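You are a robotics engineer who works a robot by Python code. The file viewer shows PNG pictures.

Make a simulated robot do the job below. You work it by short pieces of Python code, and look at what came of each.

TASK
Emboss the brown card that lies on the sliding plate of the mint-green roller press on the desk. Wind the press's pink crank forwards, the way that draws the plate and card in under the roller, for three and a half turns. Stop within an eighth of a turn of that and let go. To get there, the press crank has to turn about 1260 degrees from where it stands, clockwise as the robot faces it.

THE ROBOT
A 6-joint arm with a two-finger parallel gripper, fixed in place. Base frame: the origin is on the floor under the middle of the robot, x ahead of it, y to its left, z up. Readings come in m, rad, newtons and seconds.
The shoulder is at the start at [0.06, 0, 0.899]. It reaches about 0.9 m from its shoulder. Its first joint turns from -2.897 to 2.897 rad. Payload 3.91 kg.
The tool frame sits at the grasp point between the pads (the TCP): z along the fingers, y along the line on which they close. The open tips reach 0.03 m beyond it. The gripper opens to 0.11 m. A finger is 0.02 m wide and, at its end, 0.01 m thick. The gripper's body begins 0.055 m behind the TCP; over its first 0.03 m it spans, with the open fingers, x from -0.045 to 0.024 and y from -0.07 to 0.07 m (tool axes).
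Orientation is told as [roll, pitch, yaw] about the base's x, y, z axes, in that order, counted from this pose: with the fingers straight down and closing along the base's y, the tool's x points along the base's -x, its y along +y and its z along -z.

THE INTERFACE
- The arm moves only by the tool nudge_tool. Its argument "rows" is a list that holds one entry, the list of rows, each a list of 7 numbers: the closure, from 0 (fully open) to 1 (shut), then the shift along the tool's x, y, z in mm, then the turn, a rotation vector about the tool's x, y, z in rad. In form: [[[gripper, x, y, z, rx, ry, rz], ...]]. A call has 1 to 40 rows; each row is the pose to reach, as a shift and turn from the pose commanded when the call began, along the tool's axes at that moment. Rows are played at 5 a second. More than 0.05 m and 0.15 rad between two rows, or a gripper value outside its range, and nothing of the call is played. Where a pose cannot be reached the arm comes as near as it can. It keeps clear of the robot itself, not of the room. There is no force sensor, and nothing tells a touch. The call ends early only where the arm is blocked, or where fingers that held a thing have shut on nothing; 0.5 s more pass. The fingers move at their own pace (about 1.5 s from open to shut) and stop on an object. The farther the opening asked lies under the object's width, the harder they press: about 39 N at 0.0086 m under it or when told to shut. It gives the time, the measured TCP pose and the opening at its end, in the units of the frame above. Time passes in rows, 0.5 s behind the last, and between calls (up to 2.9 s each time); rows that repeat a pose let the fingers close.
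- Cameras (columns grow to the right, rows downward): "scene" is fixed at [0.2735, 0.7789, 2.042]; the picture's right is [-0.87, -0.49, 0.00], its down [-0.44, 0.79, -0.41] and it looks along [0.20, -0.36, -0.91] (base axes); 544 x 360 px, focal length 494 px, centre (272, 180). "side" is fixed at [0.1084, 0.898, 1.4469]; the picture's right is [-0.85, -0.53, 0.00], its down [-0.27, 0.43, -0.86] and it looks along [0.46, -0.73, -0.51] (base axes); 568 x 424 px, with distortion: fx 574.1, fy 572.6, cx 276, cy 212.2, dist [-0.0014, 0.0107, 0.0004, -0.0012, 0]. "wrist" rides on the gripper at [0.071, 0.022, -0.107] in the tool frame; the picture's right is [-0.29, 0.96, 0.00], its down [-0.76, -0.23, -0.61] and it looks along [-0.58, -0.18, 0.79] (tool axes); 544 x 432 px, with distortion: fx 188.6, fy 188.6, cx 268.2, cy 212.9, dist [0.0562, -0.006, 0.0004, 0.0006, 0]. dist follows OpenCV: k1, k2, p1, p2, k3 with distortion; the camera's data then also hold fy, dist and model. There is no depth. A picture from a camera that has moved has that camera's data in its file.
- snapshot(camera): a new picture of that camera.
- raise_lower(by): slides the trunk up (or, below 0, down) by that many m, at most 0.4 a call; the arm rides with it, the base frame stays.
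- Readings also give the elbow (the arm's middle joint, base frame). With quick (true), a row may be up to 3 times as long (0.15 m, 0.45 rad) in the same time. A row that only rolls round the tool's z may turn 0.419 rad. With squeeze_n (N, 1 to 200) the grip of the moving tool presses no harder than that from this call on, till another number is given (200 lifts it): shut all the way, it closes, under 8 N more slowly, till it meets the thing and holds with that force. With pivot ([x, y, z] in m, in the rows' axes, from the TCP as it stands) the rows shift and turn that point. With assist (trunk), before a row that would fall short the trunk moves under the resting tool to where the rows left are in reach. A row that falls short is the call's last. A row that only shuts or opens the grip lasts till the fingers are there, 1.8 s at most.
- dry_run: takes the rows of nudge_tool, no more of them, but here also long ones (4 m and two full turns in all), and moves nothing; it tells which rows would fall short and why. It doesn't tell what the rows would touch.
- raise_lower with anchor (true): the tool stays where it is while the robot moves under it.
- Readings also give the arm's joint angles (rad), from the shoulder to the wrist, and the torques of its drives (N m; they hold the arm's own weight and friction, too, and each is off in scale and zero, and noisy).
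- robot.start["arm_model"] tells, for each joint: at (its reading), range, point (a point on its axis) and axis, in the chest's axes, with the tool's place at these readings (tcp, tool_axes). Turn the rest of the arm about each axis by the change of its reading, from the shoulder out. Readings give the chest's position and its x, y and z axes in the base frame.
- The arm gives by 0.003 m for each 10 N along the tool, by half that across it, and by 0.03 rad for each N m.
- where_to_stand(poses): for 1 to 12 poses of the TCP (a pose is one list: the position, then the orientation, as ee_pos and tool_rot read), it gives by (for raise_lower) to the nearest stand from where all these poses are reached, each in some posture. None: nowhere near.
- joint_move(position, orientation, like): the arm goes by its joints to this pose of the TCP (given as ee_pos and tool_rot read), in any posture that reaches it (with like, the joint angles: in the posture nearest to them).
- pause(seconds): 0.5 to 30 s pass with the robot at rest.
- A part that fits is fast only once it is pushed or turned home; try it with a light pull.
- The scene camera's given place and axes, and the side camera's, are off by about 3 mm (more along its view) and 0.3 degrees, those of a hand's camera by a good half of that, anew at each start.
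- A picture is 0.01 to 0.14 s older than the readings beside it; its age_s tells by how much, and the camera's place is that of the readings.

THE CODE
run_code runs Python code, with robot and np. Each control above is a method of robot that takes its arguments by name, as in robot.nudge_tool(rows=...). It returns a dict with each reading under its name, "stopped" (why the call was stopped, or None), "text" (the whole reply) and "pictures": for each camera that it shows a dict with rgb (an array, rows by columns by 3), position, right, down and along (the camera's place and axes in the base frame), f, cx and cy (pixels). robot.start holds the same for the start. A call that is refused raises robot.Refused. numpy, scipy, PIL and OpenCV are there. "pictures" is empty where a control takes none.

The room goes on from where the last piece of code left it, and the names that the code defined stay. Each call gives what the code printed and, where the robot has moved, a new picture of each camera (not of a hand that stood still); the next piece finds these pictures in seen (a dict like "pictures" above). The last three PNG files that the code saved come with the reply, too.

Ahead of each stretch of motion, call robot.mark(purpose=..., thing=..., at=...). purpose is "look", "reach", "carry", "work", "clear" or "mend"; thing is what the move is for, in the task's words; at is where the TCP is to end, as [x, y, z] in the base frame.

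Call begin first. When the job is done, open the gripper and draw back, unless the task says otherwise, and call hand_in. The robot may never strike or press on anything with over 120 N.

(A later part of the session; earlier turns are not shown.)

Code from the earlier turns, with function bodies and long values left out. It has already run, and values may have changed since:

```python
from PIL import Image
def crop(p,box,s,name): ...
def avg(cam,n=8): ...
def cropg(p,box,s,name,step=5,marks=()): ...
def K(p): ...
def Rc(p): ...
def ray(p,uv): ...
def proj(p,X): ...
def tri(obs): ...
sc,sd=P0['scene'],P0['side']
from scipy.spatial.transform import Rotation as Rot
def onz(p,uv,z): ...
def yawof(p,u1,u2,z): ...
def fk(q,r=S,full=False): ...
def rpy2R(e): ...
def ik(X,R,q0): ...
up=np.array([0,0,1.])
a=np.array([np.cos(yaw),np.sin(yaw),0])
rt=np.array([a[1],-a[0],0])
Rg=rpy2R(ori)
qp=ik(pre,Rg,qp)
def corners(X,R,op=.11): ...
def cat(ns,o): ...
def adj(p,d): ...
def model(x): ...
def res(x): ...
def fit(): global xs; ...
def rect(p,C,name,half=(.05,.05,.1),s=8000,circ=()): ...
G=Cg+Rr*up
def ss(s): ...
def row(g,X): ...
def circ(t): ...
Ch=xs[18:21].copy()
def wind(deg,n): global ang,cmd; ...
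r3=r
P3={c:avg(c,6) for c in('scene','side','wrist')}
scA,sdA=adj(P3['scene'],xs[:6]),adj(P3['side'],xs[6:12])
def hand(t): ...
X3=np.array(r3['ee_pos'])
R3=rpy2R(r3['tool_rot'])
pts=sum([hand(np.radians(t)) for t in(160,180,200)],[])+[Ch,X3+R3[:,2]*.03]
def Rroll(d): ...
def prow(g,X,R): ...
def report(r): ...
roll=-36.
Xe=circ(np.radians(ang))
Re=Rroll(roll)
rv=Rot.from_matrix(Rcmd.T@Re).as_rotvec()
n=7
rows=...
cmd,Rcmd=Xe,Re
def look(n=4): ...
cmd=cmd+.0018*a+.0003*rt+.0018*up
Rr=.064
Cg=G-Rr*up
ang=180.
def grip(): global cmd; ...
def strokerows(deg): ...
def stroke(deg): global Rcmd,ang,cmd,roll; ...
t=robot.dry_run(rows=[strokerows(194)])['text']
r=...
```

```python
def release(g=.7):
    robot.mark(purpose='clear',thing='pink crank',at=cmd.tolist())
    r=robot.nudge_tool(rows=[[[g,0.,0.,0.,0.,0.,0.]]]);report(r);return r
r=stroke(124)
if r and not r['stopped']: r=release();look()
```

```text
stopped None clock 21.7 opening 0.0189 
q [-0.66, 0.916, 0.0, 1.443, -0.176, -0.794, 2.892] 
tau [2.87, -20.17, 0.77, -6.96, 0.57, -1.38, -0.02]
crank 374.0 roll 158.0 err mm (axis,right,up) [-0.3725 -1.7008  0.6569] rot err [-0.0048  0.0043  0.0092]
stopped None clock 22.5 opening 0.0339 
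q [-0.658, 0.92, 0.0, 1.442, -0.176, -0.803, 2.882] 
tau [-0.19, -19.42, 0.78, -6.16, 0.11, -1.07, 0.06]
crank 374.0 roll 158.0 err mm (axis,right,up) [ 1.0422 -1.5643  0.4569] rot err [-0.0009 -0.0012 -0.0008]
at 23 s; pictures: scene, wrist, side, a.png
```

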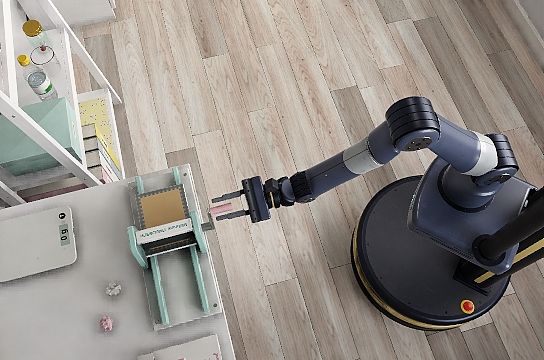

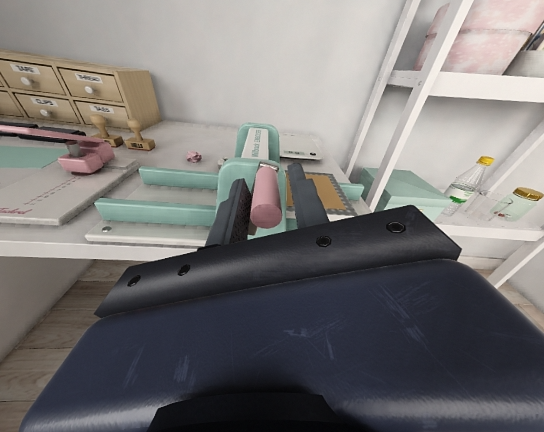

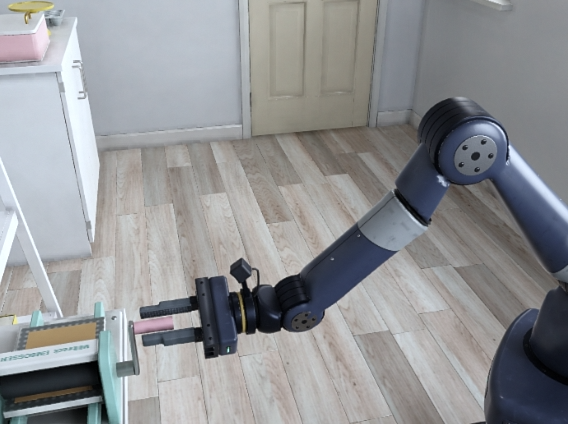

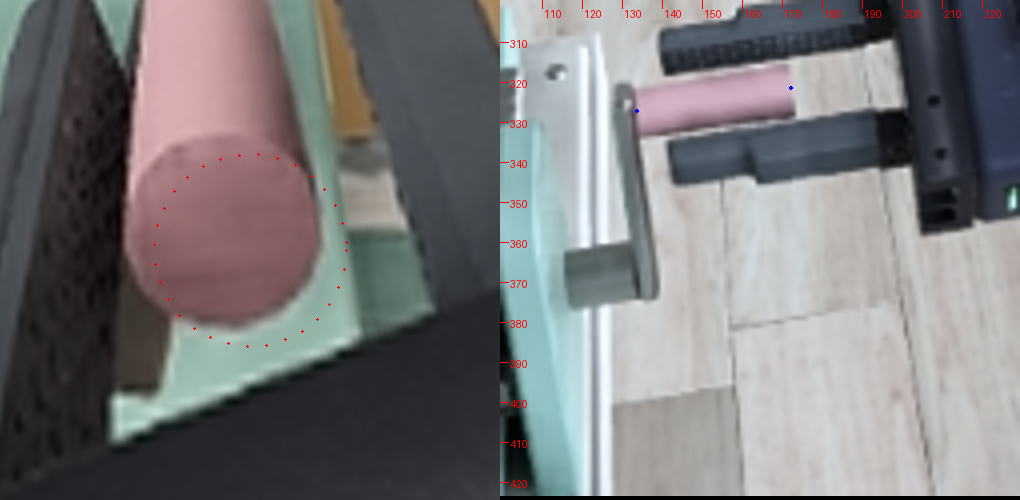

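```python
def rewind(deg):
    global roll,Rcmd
    n=int(np.ceil(np.radians(deg)/.41))+1;v=np.ones(n);v[0]=v[-1]=.5;ds=np.cumsum(v)/v.sum()*np.radians(deg)
    rows=[[.7,0.,0.,0.,0.,0.,-float(d)] for d in ds]
    t=robot.dry_run(rows=[rows])['text']
    if 'every row is in reach' not in t: print(t);return None
    robot.mark(purpose='reach',thing='pink crank',at=cmd.tolist())
    r=robot.nudge_tool(rows=[rows])
    if r['stopped']: print(r['text']);return r
    roll-=deg;Rcmd=Rroll(roll);report(r);return r
def cycle(deg,rel=True):
    r=rewind(deg)
    if not r or r['stopped']: return
    r=grip()
    if r['stopped'] or not .016<r['opening']<.021: return
    r=stroke(deg)
    if not r or r['stopped']: return
    if rel: release()
cycle(326);look()
```

```text
stopped None clock 25.9 opening 0.0339 
q [-0.658, 0.92, 0.0, 1.443, -0.176, -0.801, -2.81] 
tau [0.46, -20.31, 0.9, -5.68, 0.17, -1.14, 0.05]
crank 374.0 roll -168.0 err mm (axis,right,up) [ 0.8288 -1.9172  0.5569] rot err [-0.0035  0.0002 -0.0026]
stopped None clock 26.7 opening 0.0188 
q [-0.658, 0.918, 0.0, 1.443, -0.176, -0.798, -2.812] 
tau [0.43, -19.31, 0.83, -5.76, 0.22, -1.09, 0.1]
crank 374.0 roll -168.0 err mm (axis,right,up) [-0.0892 -1.5604  0.9569] rot err [-0.0026  0.0014 -0.0036]
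stopped None clock 35.0 opening 0.0188 
q [-0.735, 0.918, 0.0, 1.457, -0.072, -0.808, 2.812] 
tau [1.66, -22.25, 0.74, -6.81, 0.2, -1.77, -0.09]
crank 700.0 roll 158.0 err mm (axis,right,up) [-0.5733 -1.5926 -0.2845] rot err [-0.0058 -0.0008  0.0032]
stopped None clock 35.8 opening 0.0326 
q [-0.731, 0.916, 0.0, 1.456, -0.075, -0.805, 2.815] 
tau [0.26, -19.77, 0.84, -5.72, 0.06, -1.1, 0.09]
crank 700.0 roll 158.0 err mm (axis,right,up) [-0.4949  0.5992  0.8155] rot err [-0.0048 -0.0004  0.0042]
at 36 s; pictures: scene, wrist, side, a.png
```

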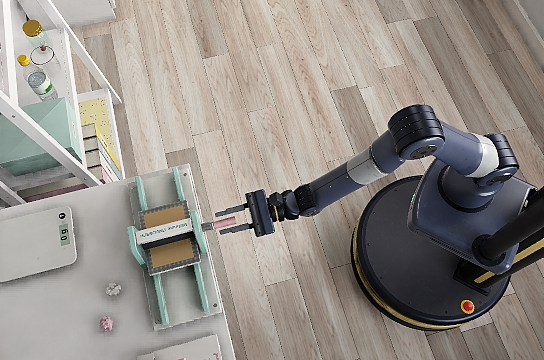

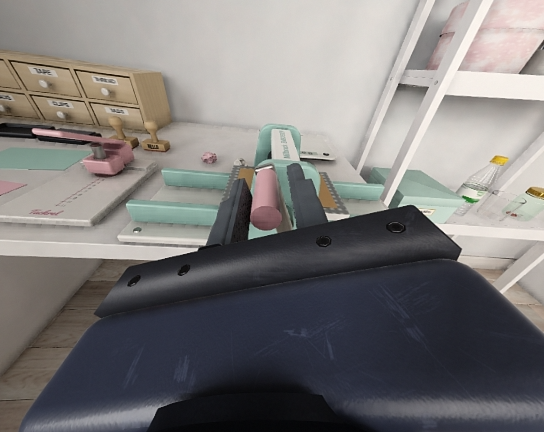

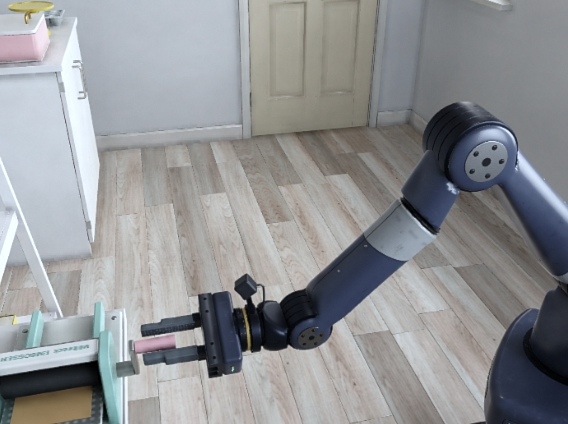

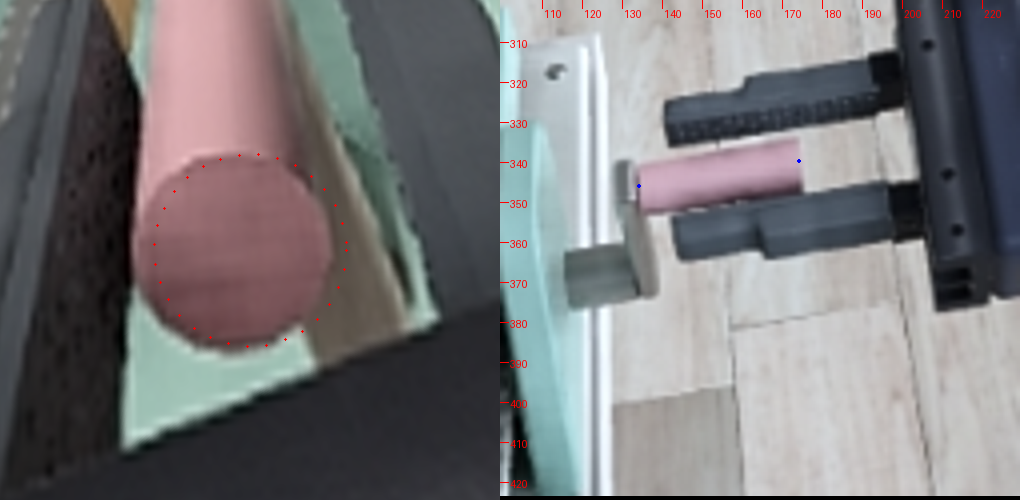

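```python
cycle(326);look()
```

```text
stopped None clock 39.3 opening 0.0326 
q [-0.735, 0.915, 0.0, 1.457, -0.066, -0.801, -2.885] 
tau [0.3, -19.37, 0.8, -5.57, 0.05, -1.05, 0.09]
crank 700.0 roll -168.0 err mm (axis,right,up) [-0.2885 -1.0279  0.9155] rot err [-0.0018  0.0027  0.0003]
stopped None clock 40.0 opening 0.0186 
q [-0.735, 0.915, 0.0, 1.457, -0.068, -0.799, -2.885] 
tau [0.14, -20.05, 0.86, -6.02, 0.16, -1.3, 0.1]
crank 700.0 roll -168.0 err mm (axis,right,up) [-0.2899 -1.4522  0.7155] rot err [-0.004   0.0043 -0.0007]
stopped None clock 48.5 opening 0.0186 
q [-0.796, 0.963, 0.0, 1.456, 0.01, -0.85, 2.754] 
tau [1.04, -23.16, 0.9, -6.92, 0.07, -1.99, 0.01]
crank 1026.0 roll 158.0 err mm (axis,right,up) [-1.3131 -1.3302  1.2376] rot err [-0.0047 -0.0001  0.0042]
stopped None clock 49.2 opening 0.0338 
q [-0.794, 0.965, 0.0, 1.454, 0.01, -0.848, 2.756] 
tau [-0.36, -20.59, 0.76, -5.97, 0.17, -1.11, 0.01]
crank 1026.0 roll 158.0 err mm (axis,right,up) [0.4598 0.1486 0.2376] rot err [-0.0008 -0.0004  0.0042]
at 49 s; pictures: scene, wrist, side, a.png
```

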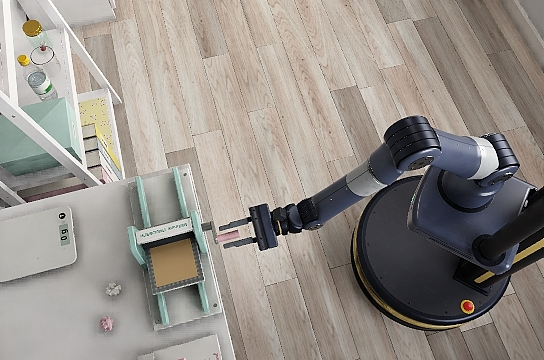

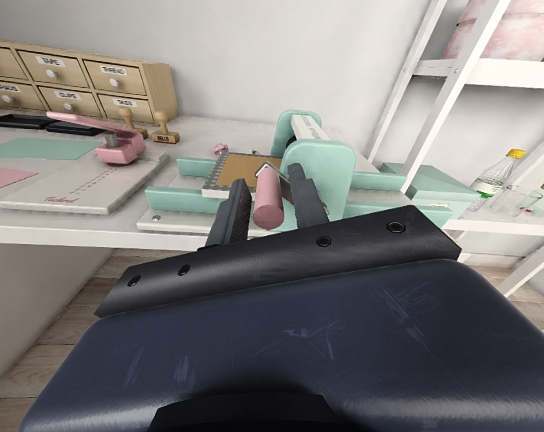

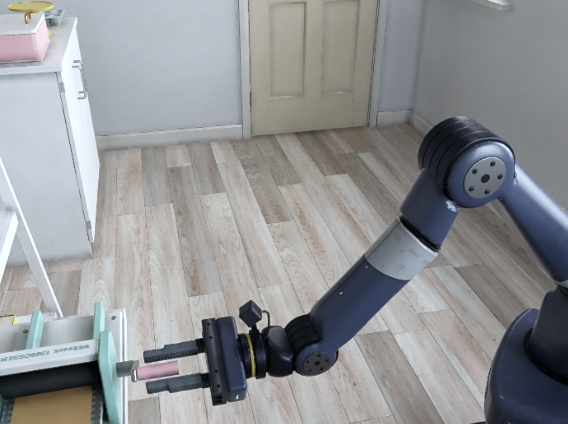

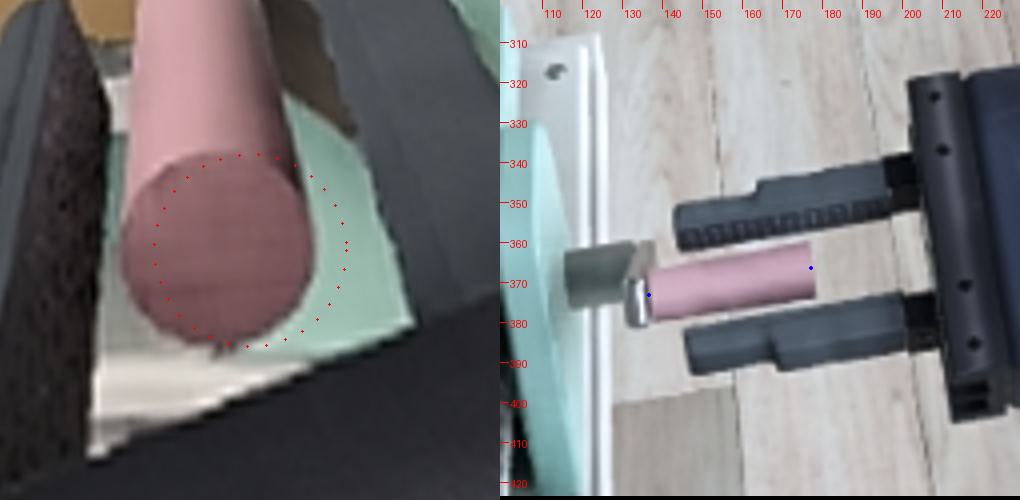

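```python
cycle(235,rel=False);look()
```

```text
stopped None clock 52.0 opening 0.0338 
q [-0.796, 0.963, 0.0, 1.454, 0.01, -0.843, -1.354] 
tau [-0.26, -20.16, 0.72, -5.24, 0.16, -1.09, 0.07]
crank 1026.0 roll -77.0 err mm (axis,right,up) [-1.1672 -0.0579  0.4376] rot err [-0.0068  0.0066 -0.0029]
stopped None clock 52.8 opening 0.0186 
q [-0.796, 0.965, 0.0, 1.452, 0.012, -0.846, -1.347] 
tau [0.08, -19.91, 0.83, -5.63, 0.1, -1.14, 0.08]
crank 1026.0 roll -77.0 err mm (axis,right,up) [-1.0987 -0.6945  0.3376] rot err [-0.0047  0.0018  0.0041]
stopped None clock 58.9 opening 0.0186 
q [-0.689, 1.204, 0.0, 1.37, -0.112, -1.004, 2.824] 
tau [-3.68, -24.13, 0.78, -5.96, -0.7, -2.09, -0.23]
crank 1261.0 roll 158.0 err mm (axis,right,up) [ 0.4991  1.2488 -0.4539] rot err [-0.0016  0.0058  0.0052]
at 59 s; pictures: scene, wrist, side, a.png
```

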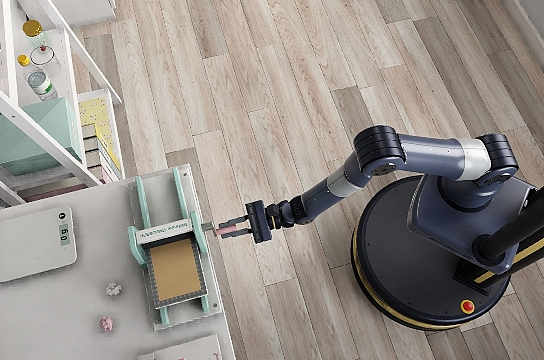

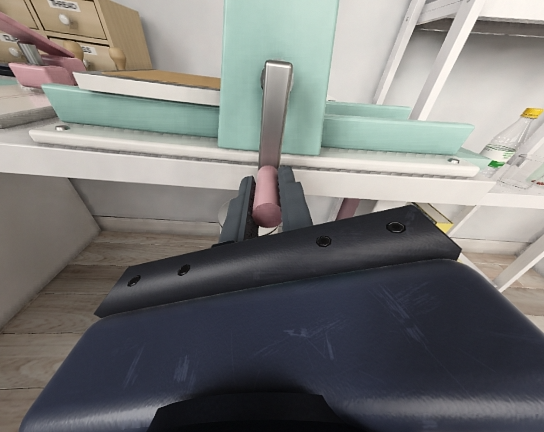

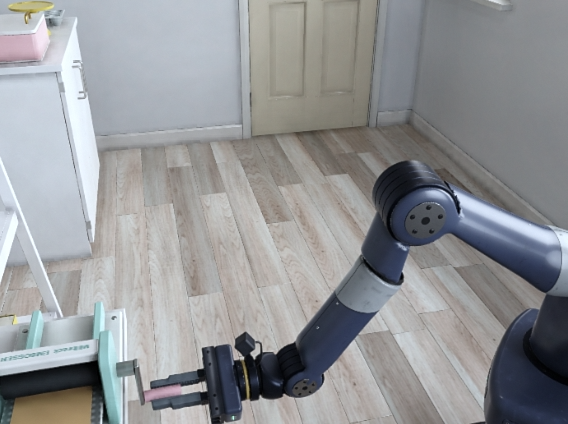

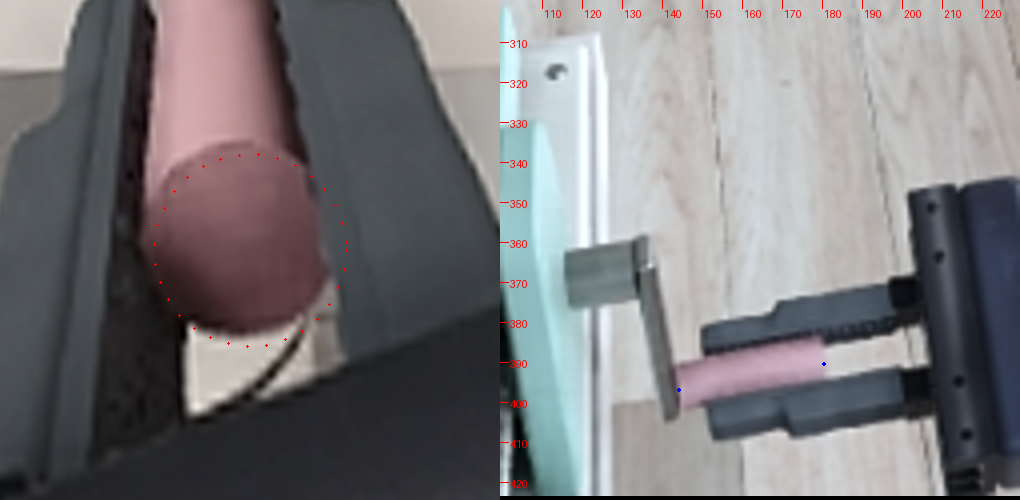

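```python
end=cmd-a*.13;n=8
robot.mark(purpose='clear',thing='pink crank',at=end.tolist())
rows=[[.7,0.,0.,0.,0.,0.,0.]]+[prow(.7*max(0,1-i/6),cmd+(end-cmd)*ss(i/n),Rcmd) for i in range(1,n+1)]
r=robot.nudge_tool(rows=[rows]);cmd=end;ang=1260.;report(r)
p=adj(avg('wrist',4),xs[12:18]);rect(p,Ch,'a.png',half=(.06,.1,.04),s=5000,circ=[(Ch,.011),(hand(np.pi)[0],.0085)])
pe=avg('scene',4);Image.fromarray(np.hstack([sc['rgb'][140:,:270],pe['rgb'][140:,:270]])).resize((1350,550),Image.BICUBIC).save('b.png')
```

```text
stopped None clock 61.5 opening 0.1101 
q [-0.658, 1.094, 0.0, 1.826, -0.127, -1.347, 2.784] 
tau [0.07, -17.22, 0.78, -2.33, 0.13, -1.16, 0.09]
crank 1260.0 roll 158.0 err mm (axis,right,up) [-1.5266 -1.048   0.2461] rot err [-0.0009  0.004   0.0002]
at 61 s; pictures: scene, wrist, side, a.png, b.png
```

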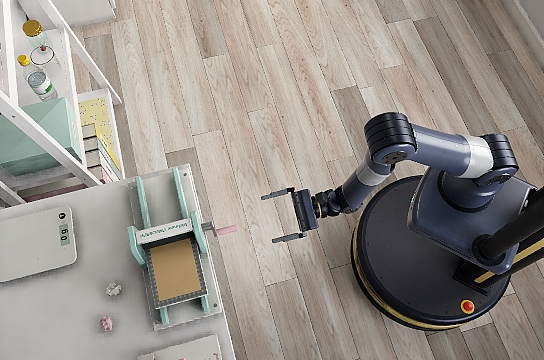

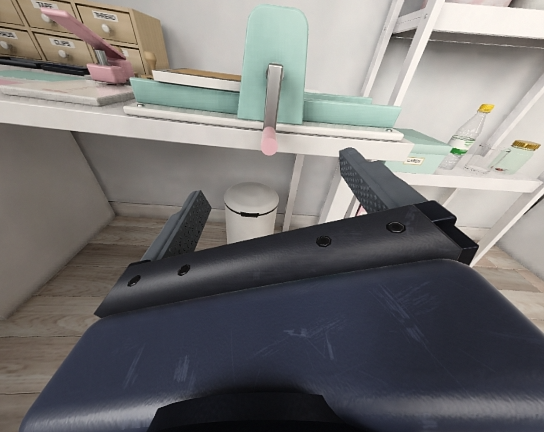

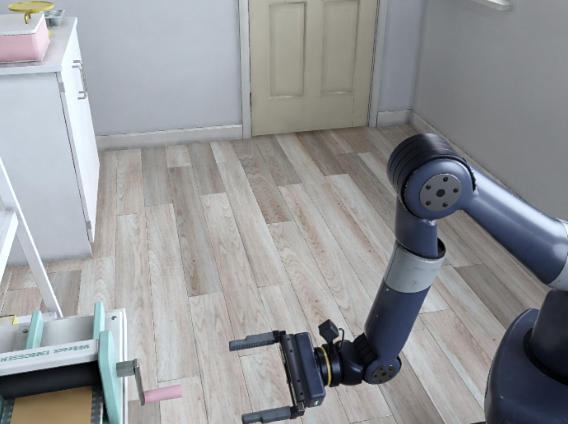

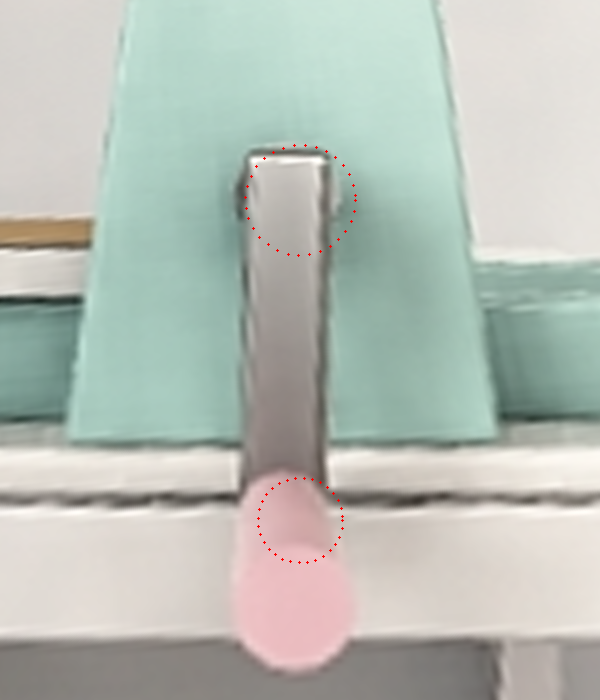

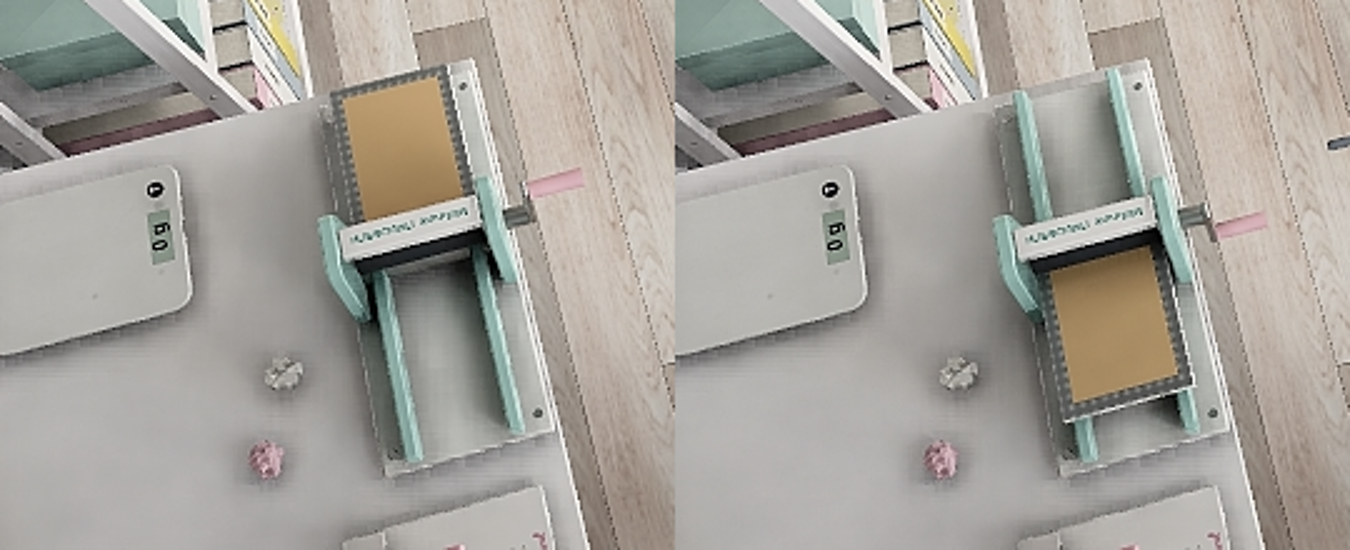

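Request:
hand_in()

```text
Handed in.
```

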